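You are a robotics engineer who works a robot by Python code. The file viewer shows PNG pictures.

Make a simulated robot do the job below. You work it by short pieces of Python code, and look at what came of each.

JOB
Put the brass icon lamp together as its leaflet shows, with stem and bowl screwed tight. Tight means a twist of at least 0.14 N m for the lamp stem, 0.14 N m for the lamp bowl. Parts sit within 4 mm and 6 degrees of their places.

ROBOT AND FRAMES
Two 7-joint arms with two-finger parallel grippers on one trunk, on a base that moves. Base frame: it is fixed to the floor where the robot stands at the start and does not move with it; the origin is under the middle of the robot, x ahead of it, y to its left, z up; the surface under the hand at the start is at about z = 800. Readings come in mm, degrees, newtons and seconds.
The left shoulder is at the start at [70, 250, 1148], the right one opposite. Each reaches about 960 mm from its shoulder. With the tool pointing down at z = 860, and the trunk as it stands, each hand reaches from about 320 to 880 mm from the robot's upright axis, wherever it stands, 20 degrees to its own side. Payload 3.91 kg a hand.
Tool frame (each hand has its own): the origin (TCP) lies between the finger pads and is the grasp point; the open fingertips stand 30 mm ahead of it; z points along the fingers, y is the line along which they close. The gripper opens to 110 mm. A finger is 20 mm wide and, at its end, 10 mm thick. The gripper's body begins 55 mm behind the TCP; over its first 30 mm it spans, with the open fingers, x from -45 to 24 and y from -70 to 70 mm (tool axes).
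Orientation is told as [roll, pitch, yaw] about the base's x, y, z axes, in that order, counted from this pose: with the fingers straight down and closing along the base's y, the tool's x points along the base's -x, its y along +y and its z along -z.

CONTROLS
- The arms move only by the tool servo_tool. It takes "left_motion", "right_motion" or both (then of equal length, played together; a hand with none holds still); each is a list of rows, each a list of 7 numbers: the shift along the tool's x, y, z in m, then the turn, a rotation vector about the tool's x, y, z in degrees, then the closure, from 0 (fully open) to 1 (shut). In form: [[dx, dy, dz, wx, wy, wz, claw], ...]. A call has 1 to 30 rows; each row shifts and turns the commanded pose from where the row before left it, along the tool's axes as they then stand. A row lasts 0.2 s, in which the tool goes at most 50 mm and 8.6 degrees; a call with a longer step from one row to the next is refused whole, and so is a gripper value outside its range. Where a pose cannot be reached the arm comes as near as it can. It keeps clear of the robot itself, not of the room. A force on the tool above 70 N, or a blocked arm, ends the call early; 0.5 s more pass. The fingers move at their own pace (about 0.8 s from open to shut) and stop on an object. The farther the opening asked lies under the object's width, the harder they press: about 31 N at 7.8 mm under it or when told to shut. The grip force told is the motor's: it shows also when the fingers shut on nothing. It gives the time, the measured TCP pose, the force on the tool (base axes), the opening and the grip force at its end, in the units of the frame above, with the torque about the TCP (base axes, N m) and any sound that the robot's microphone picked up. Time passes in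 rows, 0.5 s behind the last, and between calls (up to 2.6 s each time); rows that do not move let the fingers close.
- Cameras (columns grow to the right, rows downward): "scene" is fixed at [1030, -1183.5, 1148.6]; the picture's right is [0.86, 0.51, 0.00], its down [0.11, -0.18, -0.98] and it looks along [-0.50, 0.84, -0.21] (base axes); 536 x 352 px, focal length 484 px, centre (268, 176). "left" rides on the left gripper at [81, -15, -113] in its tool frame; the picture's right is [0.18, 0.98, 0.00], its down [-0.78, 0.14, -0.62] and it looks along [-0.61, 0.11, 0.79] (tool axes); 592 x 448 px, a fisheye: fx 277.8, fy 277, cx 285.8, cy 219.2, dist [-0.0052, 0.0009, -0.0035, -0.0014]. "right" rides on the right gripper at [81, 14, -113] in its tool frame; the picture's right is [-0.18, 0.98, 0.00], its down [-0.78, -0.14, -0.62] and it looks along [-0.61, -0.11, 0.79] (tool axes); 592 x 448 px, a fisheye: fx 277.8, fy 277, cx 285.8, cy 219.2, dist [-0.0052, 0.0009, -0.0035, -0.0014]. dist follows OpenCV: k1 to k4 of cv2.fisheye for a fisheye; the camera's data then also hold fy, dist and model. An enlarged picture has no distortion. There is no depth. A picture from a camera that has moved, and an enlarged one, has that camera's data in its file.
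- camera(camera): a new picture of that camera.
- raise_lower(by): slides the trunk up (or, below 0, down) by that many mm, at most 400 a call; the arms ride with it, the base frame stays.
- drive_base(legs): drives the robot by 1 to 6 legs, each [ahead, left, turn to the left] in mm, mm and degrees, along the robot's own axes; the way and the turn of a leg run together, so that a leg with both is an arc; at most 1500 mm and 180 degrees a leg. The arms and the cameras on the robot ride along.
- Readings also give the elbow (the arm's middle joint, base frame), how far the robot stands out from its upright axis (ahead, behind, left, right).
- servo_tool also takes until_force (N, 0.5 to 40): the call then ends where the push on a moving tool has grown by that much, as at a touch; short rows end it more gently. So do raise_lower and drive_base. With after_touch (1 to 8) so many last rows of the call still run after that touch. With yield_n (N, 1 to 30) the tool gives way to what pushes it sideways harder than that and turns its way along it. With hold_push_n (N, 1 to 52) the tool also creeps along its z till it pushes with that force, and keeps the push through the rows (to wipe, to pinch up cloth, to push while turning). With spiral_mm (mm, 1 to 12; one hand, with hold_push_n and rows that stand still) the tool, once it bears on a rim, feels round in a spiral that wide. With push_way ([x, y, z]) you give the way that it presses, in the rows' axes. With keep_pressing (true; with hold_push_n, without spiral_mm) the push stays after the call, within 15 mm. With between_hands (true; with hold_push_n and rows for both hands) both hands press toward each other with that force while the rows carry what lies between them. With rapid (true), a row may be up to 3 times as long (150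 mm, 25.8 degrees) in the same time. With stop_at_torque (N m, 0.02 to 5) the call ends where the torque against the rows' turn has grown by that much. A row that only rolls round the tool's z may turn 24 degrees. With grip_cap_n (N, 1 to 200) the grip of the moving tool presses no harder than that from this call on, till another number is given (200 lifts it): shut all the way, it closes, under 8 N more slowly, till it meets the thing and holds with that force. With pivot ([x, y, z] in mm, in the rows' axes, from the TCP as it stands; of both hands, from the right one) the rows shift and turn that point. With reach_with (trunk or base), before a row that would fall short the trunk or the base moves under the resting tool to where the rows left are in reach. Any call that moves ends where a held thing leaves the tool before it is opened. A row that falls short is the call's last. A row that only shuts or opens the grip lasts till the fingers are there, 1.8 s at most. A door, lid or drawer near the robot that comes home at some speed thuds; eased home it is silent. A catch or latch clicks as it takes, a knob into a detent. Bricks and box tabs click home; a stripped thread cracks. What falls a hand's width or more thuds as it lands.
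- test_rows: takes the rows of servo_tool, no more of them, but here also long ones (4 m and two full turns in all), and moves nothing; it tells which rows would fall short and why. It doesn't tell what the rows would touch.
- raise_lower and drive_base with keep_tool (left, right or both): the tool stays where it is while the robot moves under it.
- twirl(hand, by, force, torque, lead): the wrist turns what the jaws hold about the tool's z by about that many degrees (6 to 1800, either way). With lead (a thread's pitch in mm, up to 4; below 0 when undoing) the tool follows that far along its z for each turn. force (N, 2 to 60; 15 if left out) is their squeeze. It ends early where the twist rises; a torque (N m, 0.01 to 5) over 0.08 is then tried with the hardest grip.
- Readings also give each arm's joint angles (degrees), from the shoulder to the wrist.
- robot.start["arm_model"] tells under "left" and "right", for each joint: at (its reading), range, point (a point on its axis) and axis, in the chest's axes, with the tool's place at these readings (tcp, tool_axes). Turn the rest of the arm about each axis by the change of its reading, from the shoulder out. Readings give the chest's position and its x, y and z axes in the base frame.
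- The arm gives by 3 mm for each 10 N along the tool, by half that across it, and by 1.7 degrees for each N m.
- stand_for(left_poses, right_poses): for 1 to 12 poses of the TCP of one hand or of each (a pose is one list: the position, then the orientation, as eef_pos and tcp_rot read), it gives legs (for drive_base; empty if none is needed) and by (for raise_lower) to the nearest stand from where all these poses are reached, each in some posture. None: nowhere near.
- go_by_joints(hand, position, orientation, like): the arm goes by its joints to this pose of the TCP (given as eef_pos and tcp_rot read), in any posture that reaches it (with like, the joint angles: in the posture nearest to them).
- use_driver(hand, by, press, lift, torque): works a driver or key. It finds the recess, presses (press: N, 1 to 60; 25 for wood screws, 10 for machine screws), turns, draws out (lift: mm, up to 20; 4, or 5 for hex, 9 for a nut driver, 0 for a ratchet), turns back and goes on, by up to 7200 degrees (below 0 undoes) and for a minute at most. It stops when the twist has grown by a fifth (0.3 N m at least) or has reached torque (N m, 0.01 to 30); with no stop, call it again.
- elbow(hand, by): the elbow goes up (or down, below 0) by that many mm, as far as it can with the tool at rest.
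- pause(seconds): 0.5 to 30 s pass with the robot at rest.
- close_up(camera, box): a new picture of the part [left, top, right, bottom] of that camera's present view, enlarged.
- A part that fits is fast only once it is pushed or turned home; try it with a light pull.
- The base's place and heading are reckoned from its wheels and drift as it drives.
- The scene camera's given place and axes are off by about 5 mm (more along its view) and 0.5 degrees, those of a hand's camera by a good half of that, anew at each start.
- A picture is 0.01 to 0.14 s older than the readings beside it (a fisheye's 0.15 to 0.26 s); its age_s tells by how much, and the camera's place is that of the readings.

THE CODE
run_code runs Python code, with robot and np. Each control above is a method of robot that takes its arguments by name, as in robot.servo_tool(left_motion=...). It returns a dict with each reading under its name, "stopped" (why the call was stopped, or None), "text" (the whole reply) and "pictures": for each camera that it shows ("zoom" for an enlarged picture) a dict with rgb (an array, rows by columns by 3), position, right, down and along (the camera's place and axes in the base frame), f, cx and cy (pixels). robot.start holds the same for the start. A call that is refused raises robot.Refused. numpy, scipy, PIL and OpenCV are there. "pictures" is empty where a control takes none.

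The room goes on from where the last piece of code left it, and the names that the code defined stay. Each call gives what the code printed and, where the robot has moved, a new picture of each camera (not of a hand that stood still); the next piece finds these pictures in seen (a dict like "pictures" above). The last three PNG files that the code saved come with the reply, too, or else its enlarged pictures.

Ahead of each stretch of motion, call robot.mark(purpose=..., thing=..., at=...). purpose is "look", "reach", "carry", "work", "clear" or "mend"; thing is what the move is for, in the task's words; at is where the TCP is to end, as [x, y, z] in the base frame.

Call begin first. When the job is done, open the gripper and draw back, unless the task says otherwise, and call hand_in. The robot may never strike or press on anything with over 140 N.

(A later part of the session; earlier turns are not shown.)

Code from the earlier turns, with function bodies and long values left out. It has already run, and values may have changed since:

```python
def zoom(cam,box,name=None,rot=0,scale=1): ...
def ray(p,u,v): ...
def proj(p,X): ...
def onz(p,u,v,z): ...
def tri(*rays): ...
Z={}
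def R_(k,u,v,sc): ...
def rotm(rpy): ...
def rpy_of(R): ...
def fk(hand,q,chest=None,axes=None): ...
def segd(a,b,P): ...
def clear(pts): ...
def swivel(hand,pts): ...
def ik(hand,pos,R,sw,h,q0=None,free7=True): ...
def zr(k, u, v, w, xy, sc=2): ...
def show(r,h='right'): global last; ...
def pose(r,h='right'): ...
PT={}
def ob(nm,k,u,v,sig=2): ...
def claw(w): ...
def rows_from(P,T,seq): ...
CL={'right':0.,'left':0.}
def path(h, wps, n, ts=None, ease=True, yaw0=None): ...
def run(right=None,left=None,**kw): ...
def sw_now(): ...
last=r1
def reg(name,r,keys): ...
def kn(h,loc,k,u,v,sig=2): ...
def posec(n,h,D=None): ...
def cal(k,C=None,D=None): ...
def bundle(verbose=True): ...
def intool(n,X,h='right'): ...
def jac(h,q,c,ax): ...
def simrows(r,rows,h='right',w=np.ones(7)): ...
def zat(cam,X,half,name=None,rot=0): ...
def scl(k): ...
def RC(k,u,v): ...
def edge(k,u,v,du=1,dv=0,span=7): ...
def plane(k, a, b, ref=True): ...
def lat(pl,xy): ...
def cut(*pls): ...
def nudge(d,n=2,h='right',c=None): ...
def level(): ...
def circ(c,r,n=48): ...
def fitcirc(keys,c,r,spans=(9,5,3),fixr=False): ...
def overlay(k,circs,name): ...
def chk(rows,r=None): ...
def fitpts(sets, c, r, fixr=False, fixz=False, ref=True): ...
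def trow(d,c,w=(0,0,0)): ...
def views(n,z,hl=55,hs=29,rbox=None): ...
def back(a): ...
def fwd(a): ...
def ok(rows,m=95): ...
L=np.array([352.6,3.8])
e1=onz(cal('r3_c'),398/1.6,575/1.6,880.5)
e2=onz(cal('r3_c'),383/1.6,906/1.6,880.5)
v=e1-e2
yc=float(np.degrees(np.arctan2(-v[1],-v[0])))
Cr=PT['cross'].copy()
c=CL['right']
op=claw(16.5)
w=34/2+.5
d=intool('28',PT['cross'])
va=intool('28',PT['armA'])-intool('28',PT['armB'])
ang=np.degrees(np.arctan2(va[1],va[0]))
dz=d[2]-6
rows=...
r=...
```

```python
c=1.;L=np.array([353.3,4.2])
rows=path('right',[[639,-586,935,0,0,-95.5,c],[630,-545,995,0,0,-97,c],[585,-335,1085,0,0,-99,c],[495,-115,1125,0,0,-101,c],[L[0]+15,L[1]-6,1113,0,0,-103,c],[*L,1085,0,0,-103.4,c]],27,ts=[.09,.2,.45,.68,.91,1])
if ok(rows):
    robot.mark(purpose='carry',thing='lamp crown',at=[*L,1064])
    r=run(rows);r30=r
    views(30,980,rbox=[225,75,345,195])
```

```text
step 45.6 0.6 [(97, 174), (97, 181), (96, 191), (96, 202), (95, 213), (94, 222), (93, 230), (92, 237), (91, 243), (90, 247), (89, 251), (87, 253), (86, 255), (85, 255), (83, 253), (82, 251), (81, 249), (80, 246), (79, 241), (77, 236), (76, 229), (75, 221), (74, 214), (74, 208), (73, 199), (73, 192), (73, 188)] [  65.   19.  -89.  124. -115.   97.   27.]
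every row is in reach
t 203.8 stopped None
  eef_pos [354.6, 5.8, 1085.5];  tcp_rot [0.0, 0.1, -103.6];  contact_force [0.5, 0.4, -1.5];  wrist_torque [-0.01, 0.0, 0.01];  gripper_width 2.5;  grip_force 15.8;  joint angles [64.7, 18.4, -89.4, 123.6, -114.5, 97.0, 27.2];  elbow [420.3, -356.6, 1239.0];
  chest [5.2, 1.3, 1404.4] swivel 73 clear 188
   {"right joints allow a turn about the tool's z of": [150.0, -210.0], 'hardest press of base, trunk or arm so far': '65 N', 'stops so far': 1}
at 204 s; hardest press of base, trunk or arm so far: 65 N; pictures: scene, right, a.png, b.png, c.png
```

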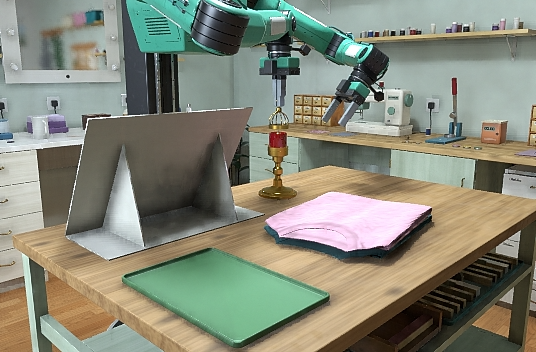

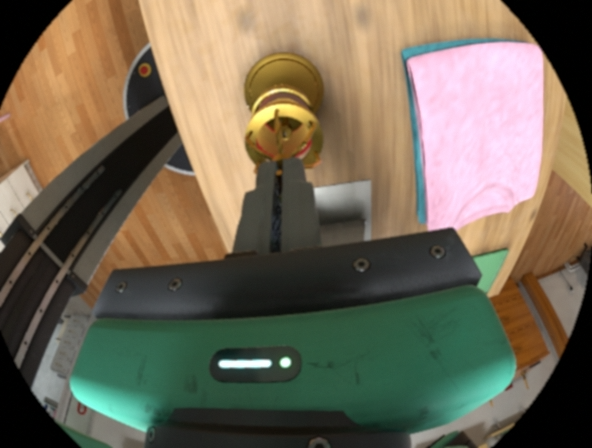

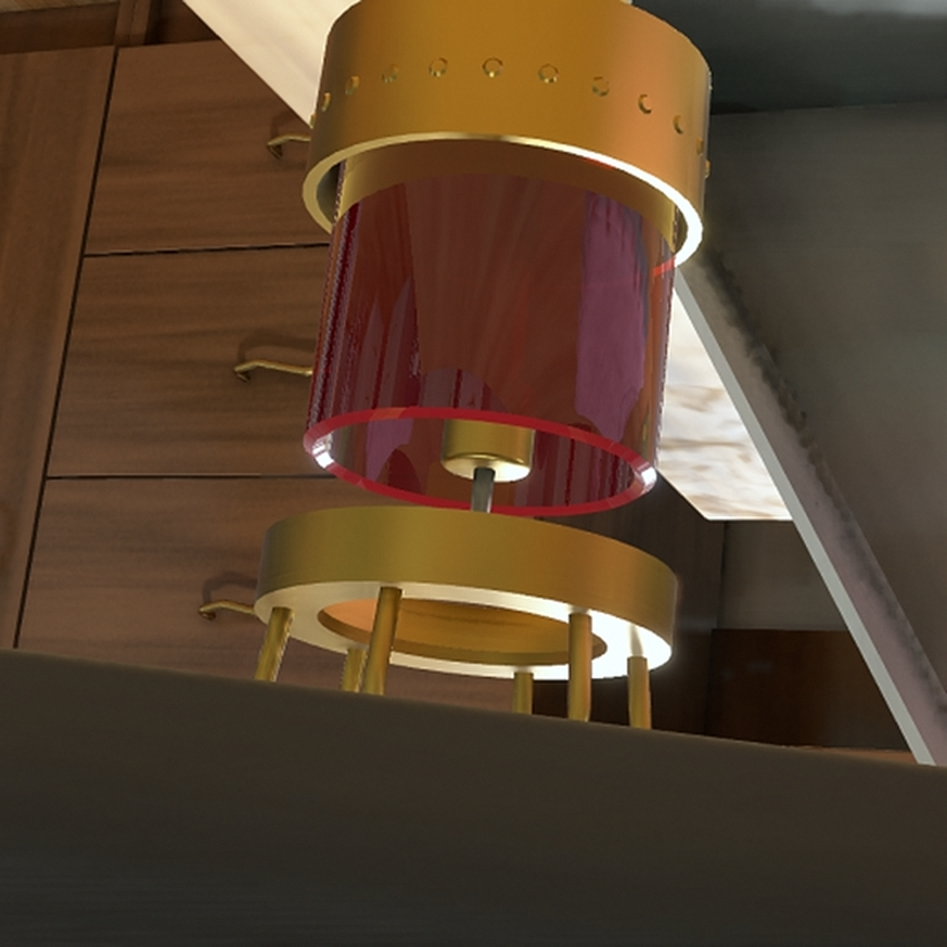

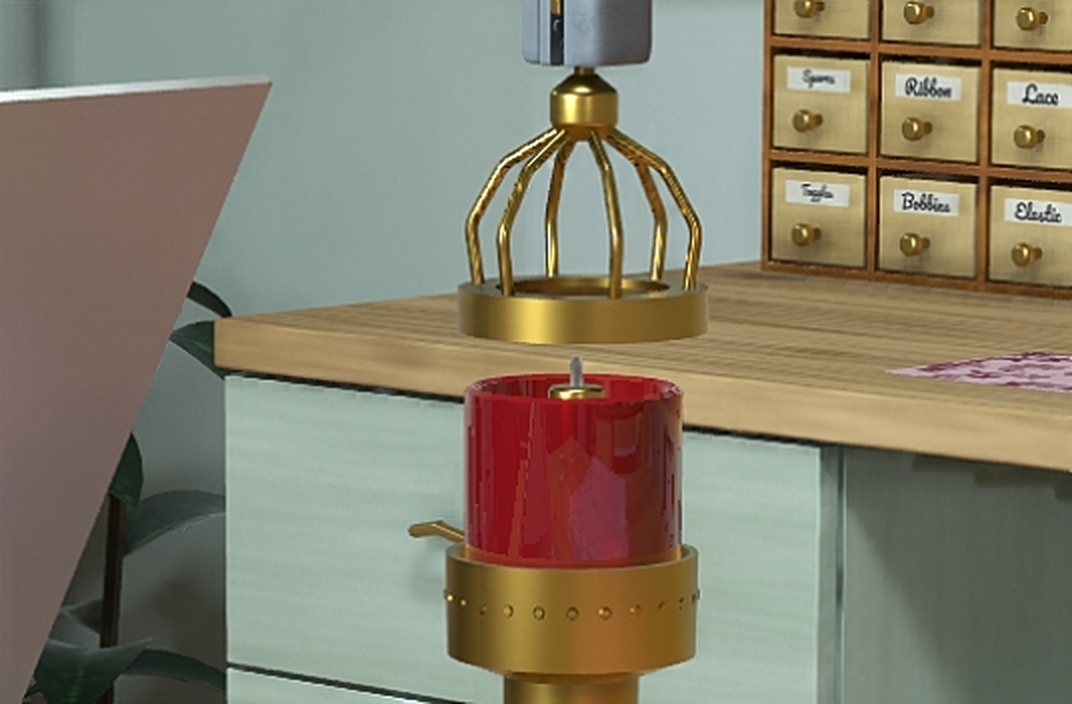

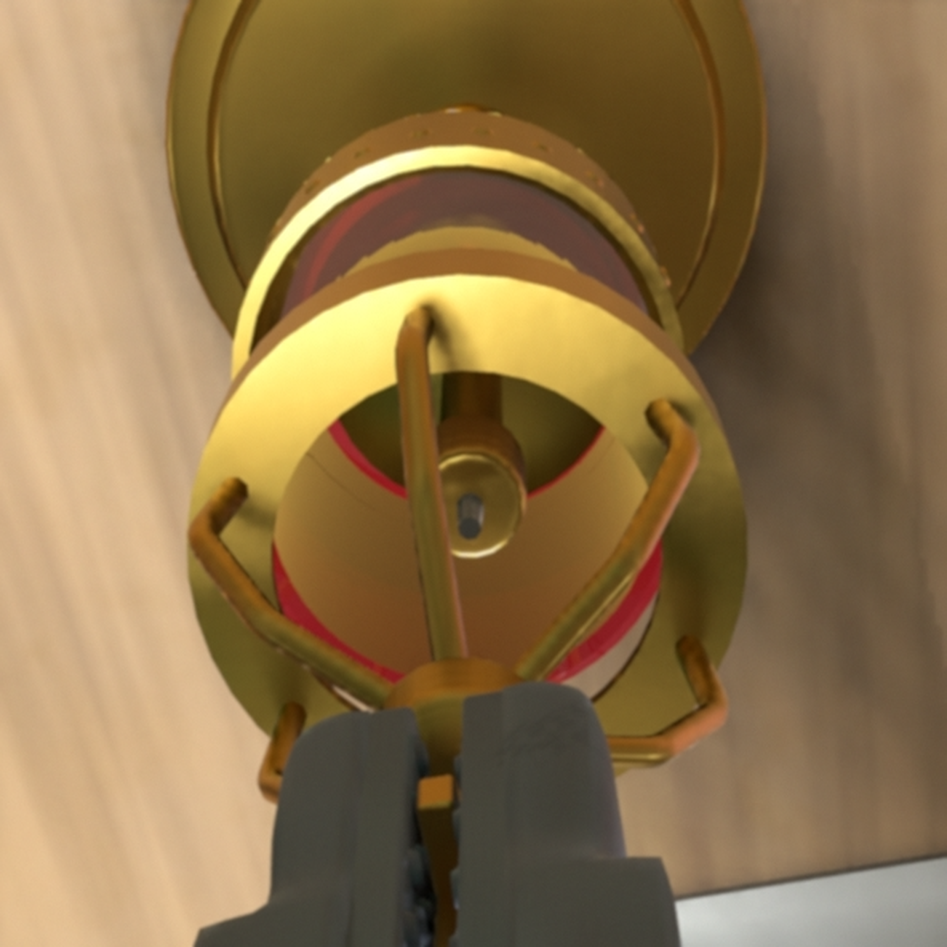

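```python
a=cut(plane('s30_a',(464,415),(683,415),False),plane('l30_a',(309,410),(660,450),False));print('glass',a)
b=cut(plane('s30_a',(458,315),(708.5,315),False),plane('l30_a',(259,570),(676,615),False));print('crown',b)
d=a[0]-b[0];print(d)
assert np.linalg.norm(d)<4
robot.mark(purpose='carry',thing='lamp crown',at=[*L,1064])
r=run(nudge([d[0],d[1],-6],2)+nudge([0,0,-4],2));r31=r
views(31,980)
```

```text
glass (array([353.64,   3.9 ]), [(-0.0, 51.0), (-0.0, 50.4)])
crown (array([355.05,   5.56]), [(-0.0, 58.1), (0.0, 58.1)])
[-1.42 -1.66]
t 205.1 stopped None
  eef_pos [354.6, 5.7, 1077.1];  tcp_rot [0.0, 0.1, -103.6];  contact_force [-0.3, 0.1, 0.2];  wrist_torque [0.01, -0.01, -0.01];  gripper_width 2.5;  grip_force 16.6;  joint angles [64.0, 18.7, -90.2, 123.4, -115.7, 96.3, 26.9];  elbow [416.7, -360.6, 1238.1];
  chest [5.1, 1.4, 1404.4] swivel 73 clear 182
   {"right joints allow a turn about the tool's z of": [150.0, -210.0], 'hardest press of base, trunk or arm so far': '65 N', 'stops so far': 1}
at 205 s; hardest press of base, trunk or arm so far: 65 N; pictures: scene, right, a.png, b.png
```

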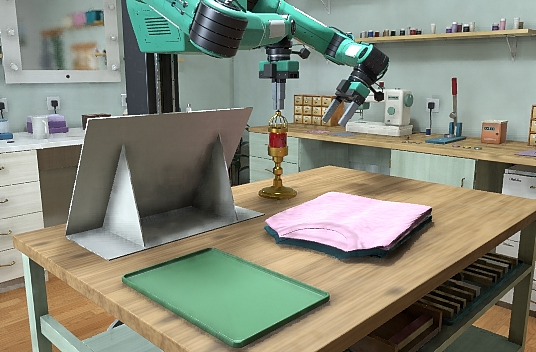

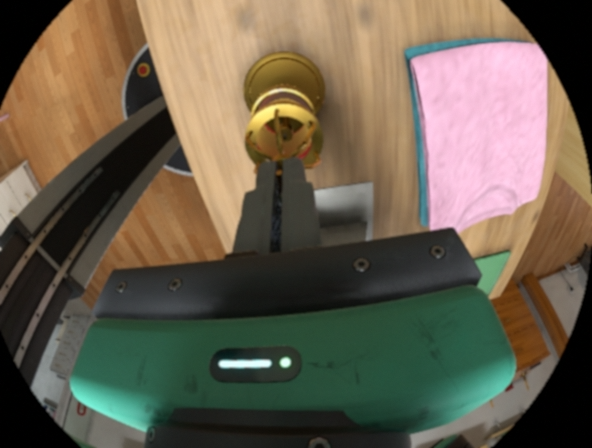

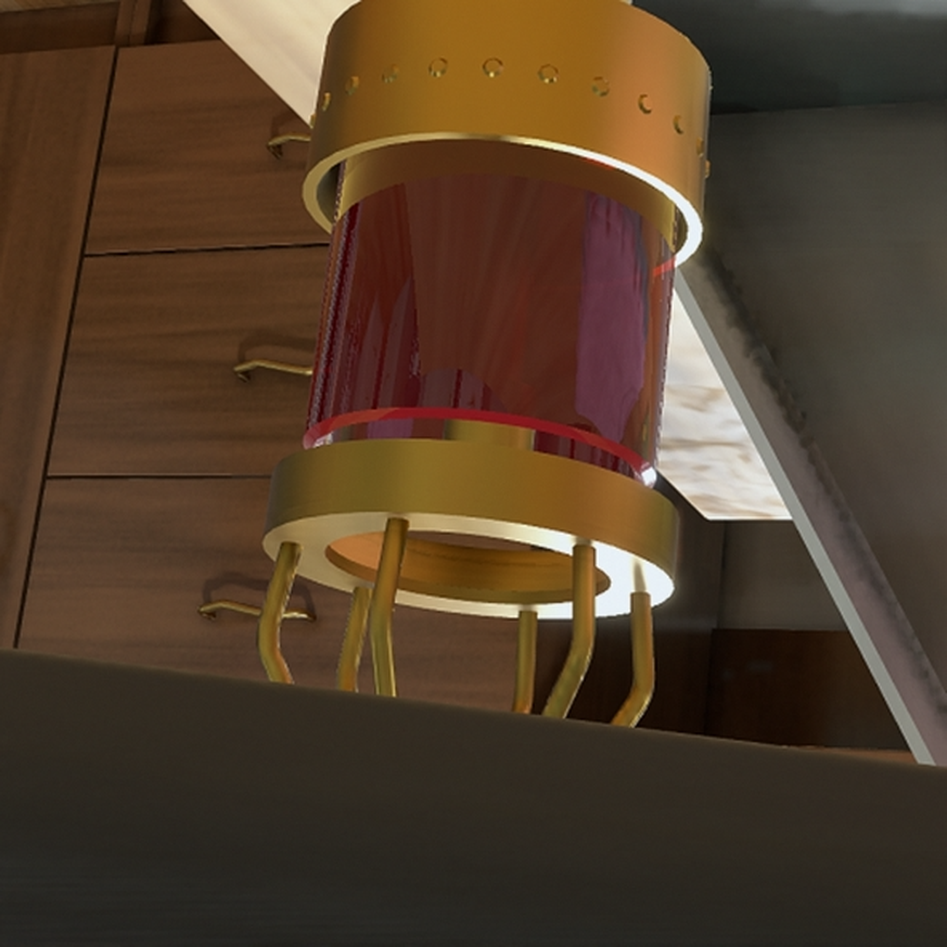

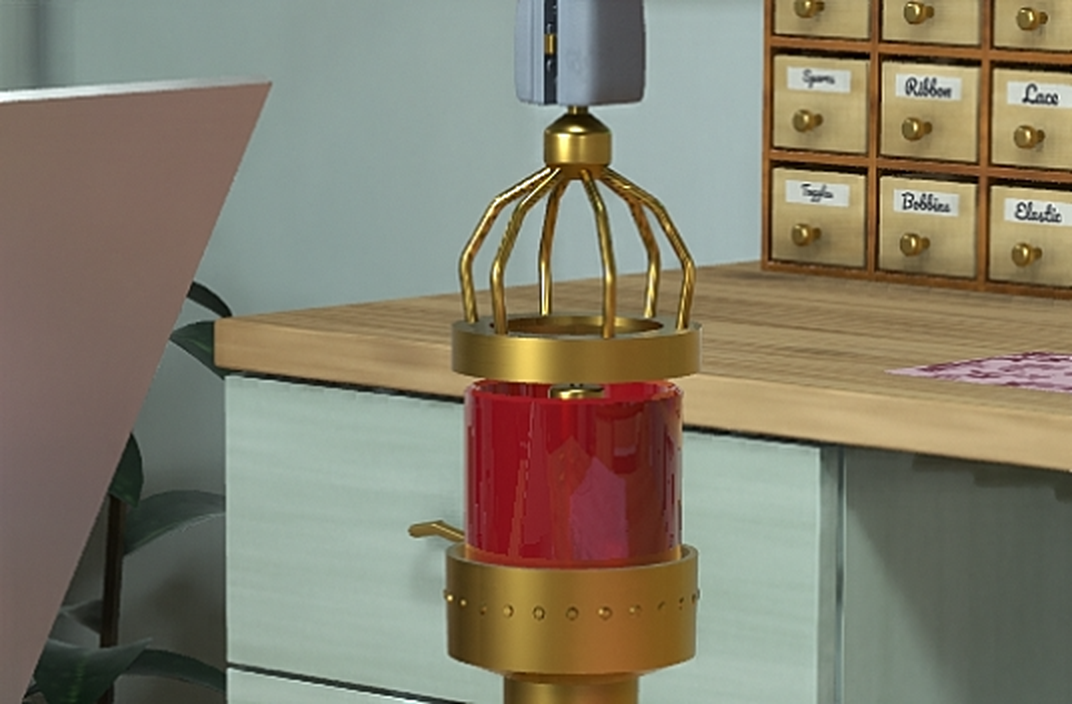

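```python
a=cut(plane('s31_a',(464,415),(683,415),False),plane('l31_a',(309,410),(660,450),False))
b=cut(plane('s31_a',(452,353),(702,353),False),plane('l31_a',(268,503),(679,548),False))
d=a[0]-b[0];print(d,b)
assert np.linalg.norm(d)<2
robot.mark(purpose='carry',thing='lamp crown',at=[*L,1064])
r=run(nudge([d[0],d[1],-1],1)+nudge([0,0,-16.5],11),until_force=3.5);r32=r
views(32,980,rbox=[225,75,345,195])
```

```text
[-0.42 -0.65] (array([354.01,   4.62]), [(-0.0, 58.1), (-0.0, 58.0)])
t 207.8 stopped stopped in row 11 (right hand): the force on the tool changed by as much as was asked; the commanded pose now lies on the row's line, as far along as the tool got
  eef_pos [353.8, 4.3, 1063.2];  tcp_rot [0.0, 0.1, -103.6];  contact_force [-0.5, -0.1, -0.1];  wrist_torque [0.04, 0.0, -0.02];  gripper_width 2.5;  grip_force 15.9;  joint angles [63.1, 18.9, -91.2, 122.6, -117.2, 95.3, 26.4];  elbow [415.9, -360.9, 1228.5];
  chest [5.2, 1.4, 1404.4] swivel 73 clear 175
   {"right joints allow a turn about the tool's z of": [160.0, -210.0], 'hardest press of base, trunk or arm so far': '65 N', 'stops so far': 1, 'stopped in row 11 (right hand)': "the force on the tool changed by as much as was asked; the commanded pose now lies on the row's line, as far along as the tool got"}
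at 208 s; hardest press of base, trunk or arm so far: 65 N; pictures: scene, right, a.png, b.png, c.png
```

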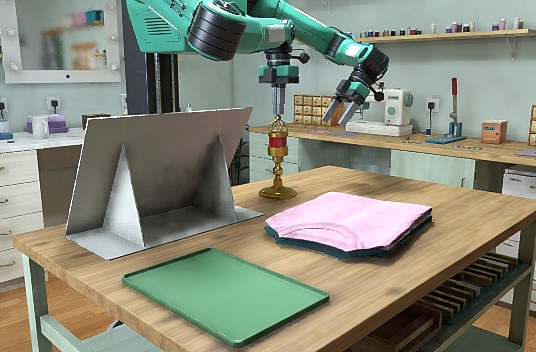

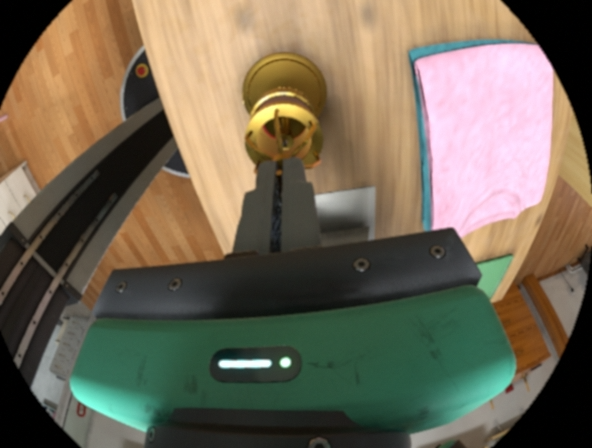

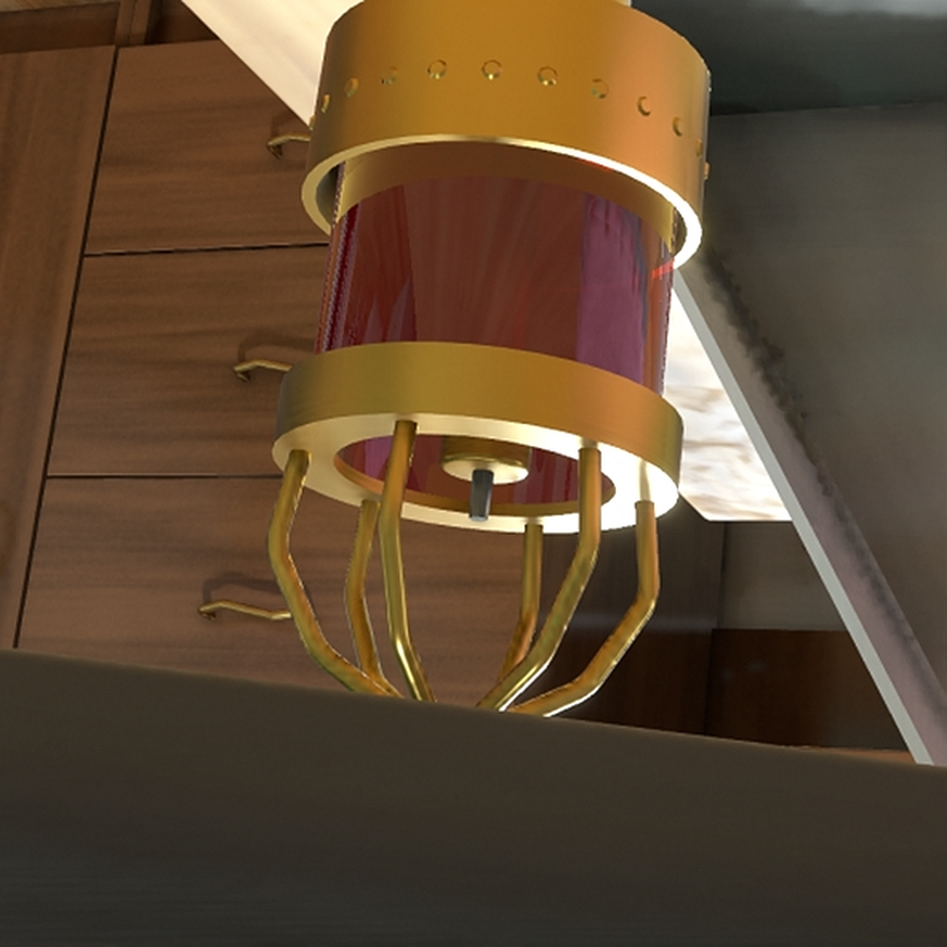

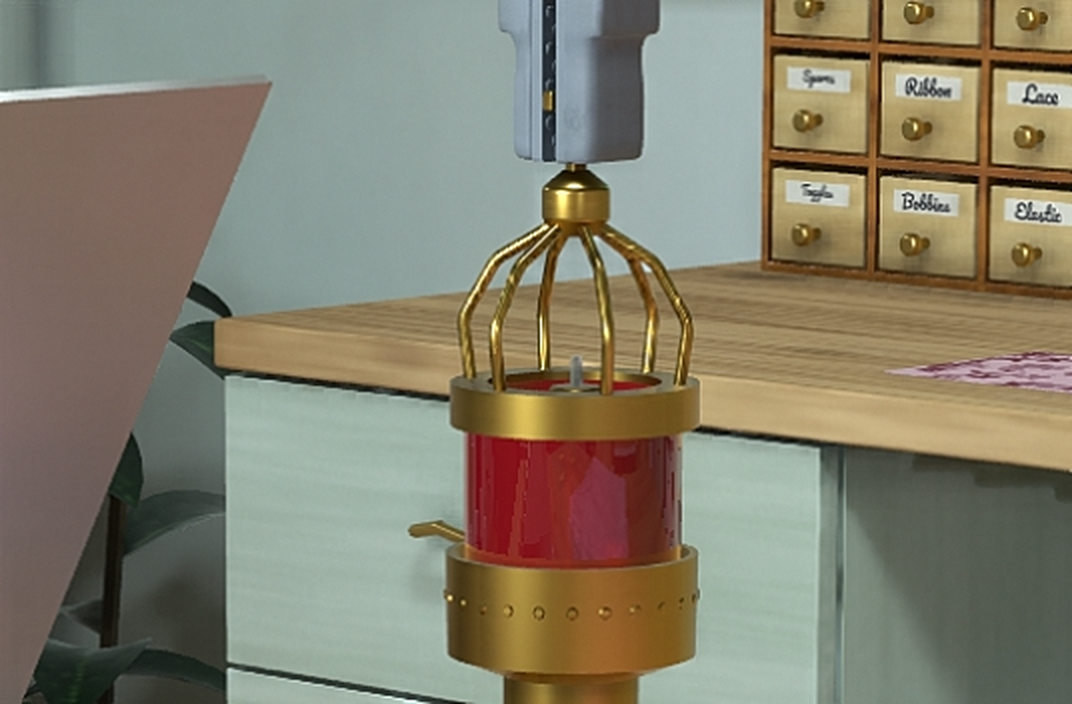

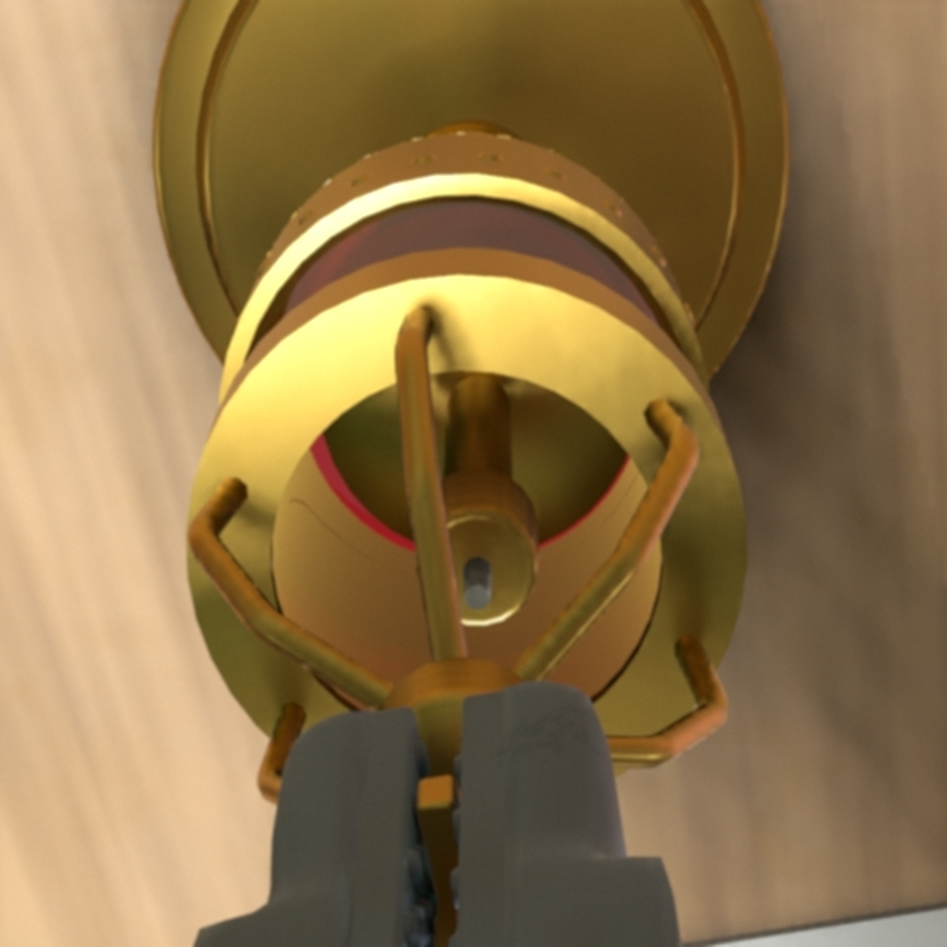

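```python
op=claw(40);CL['right']=op
rows=[trow((0,0,0),op)]+path('right',[[353.8,4.3,1115,0,0,-103.6,claw(55)],[375,-20,1165,0,0,-103.6,claw(85)],[470,-150,1215,0,0,-103.6,0]],11,ts=[.28,.52,1])
if ok(rows):
    robot.mark(purpose='clear',thing='lamp crown',at=[470,-150,1215])
    r=run(rows,grip_cap_n=200);r33=r
    Z['s33_a']=zat('scene',np.r_[L,930],52,'a.png');Z['l33_a']=zat('left',np.r_[L,900],90,'b.png',180);Z['s33_b']=zat('scene',np.r_[L,990],29,'c.png')
    reg('33',r33,['s33_a','l33_a','s33_b'])
```

```text
step 42.4 0.0 [(73, 175), (73, 179), (73, 187), (73, 199), (73, 212), (74, 228), (74, 241), (75, 252), (76, 262), (76, 269), (77, 274), (77, 276)] [ 75.  42. -73. 122. -96. 102.   2.]
every row is in reach
t 211.6 stopped None
  eef_pos [468.1, -152.2, 1218.5];  tcp_rot [-0.1, 0.1, -103.6];  contact_force [-0.2, -0.2, -0.1];  wrist_torque [0.01, -0.03, 0.02];  gripper_width 107.8;  grip_force 0.0;  joint angles [80.4, 42.9, -78.0, 122.6, -93.3, 98.2, 2.3];  elbow [371.9, -511.2, 1356.7];
  chest [5.6, -0.2, 1403.2] swivel 81 clear 299
   {"right joints allow a turn about the tool's z of": [170.0, -170.0], 'hardest press of base, trunk or arm so far': '65 N', 'stops so far': 1}
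at 212 s; hardest press of base, trunk or arm so far: 65 N; pictures: scene, right, a.png, b.png, c.png
```

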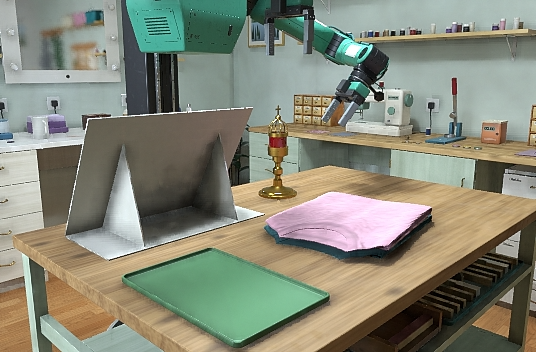

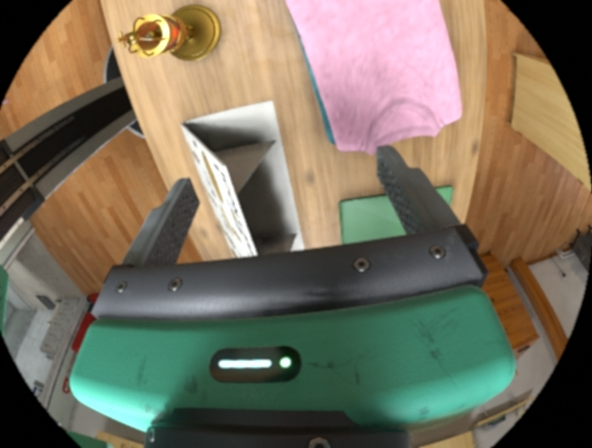

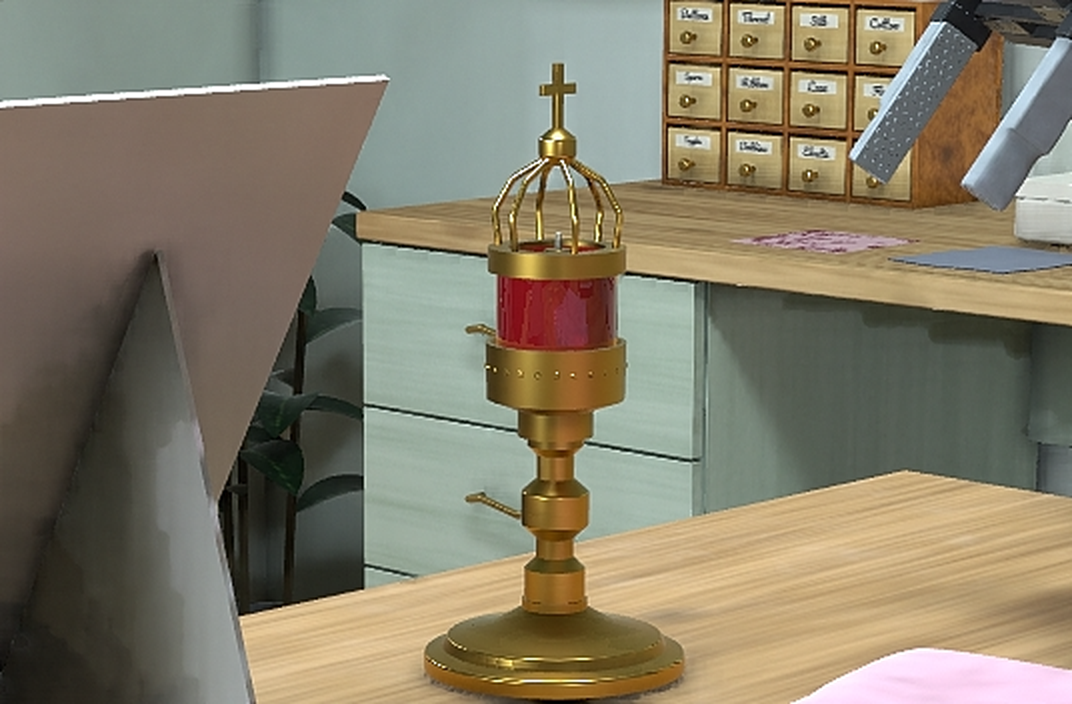

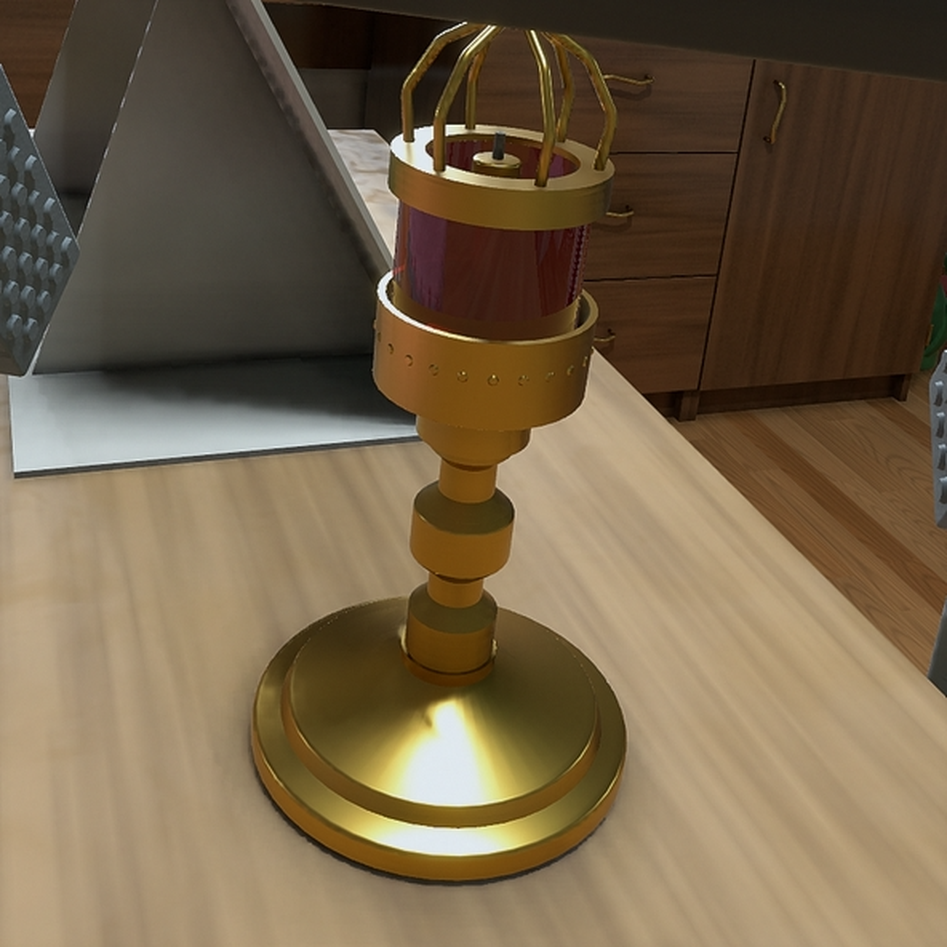

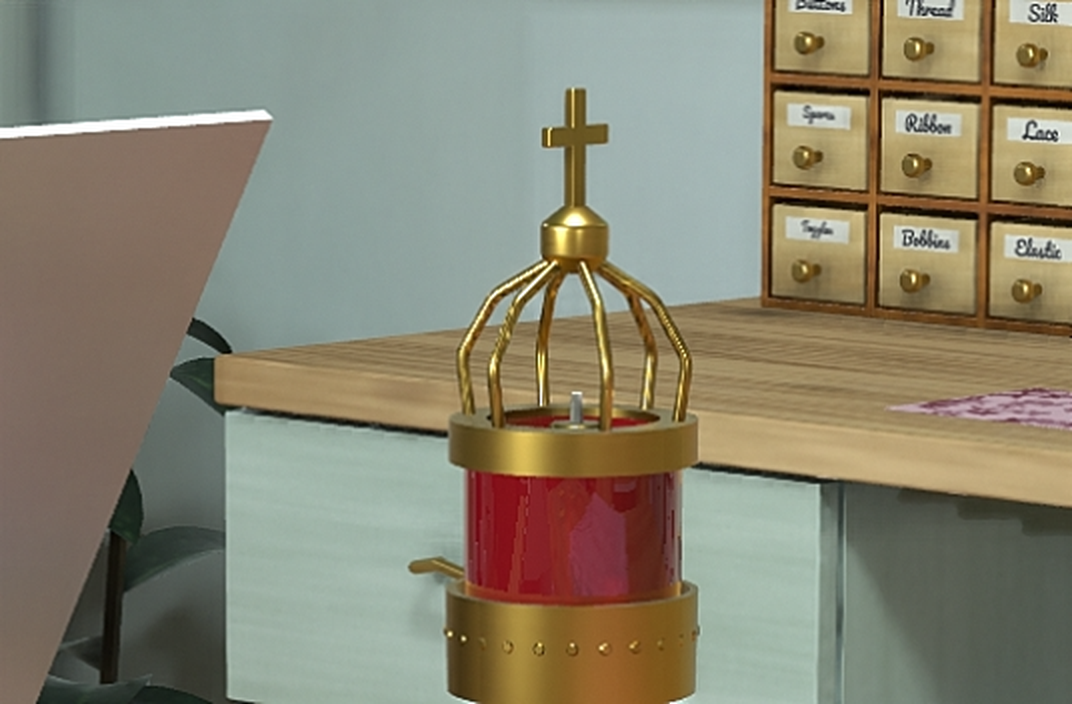

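```python
fl=lambda u,v:(947-u,947-v)
foot=cut(plane('s33_a',(423,665),(685,665),False),plane('l33_a',fl(251,735),fl(627,745),False))[0]
for nm,sa,sb,la,lb in [('stem',(522,508),(590,508),(411,530),(514,535)),('bowl',(486,352),(626,352),(375,315),(597,335)),('glass',(496,310),(618,310),(396,245),(587,262)),('crown',(488,260),(627,260),(388,170),(612,190)),('wick',(555,240),(562,240),(493,145),(506,146))]:
    c=cut(plane('s33_a',sa,sb,False),plane('l33_a',fl(*la),fl(*lb),False))[0];print(nm,c-foot,round(np.linalg.norm(c-foot),1))
```

```text
stem [-0.06  0.73] 0.7
bowl [-0.46  0.24] 0.5
glass [ 0.06 -0.12] 0.1
crown [ 0.04 -0.04] 0.1
wick [ 0.83 -0.72] 1.1
at 212 s; hardest press of base, trunk or arm so far: 65 N; pictures: none, as the robot has not moved
```

Request:
hand_in()

```text
Handed in.
```

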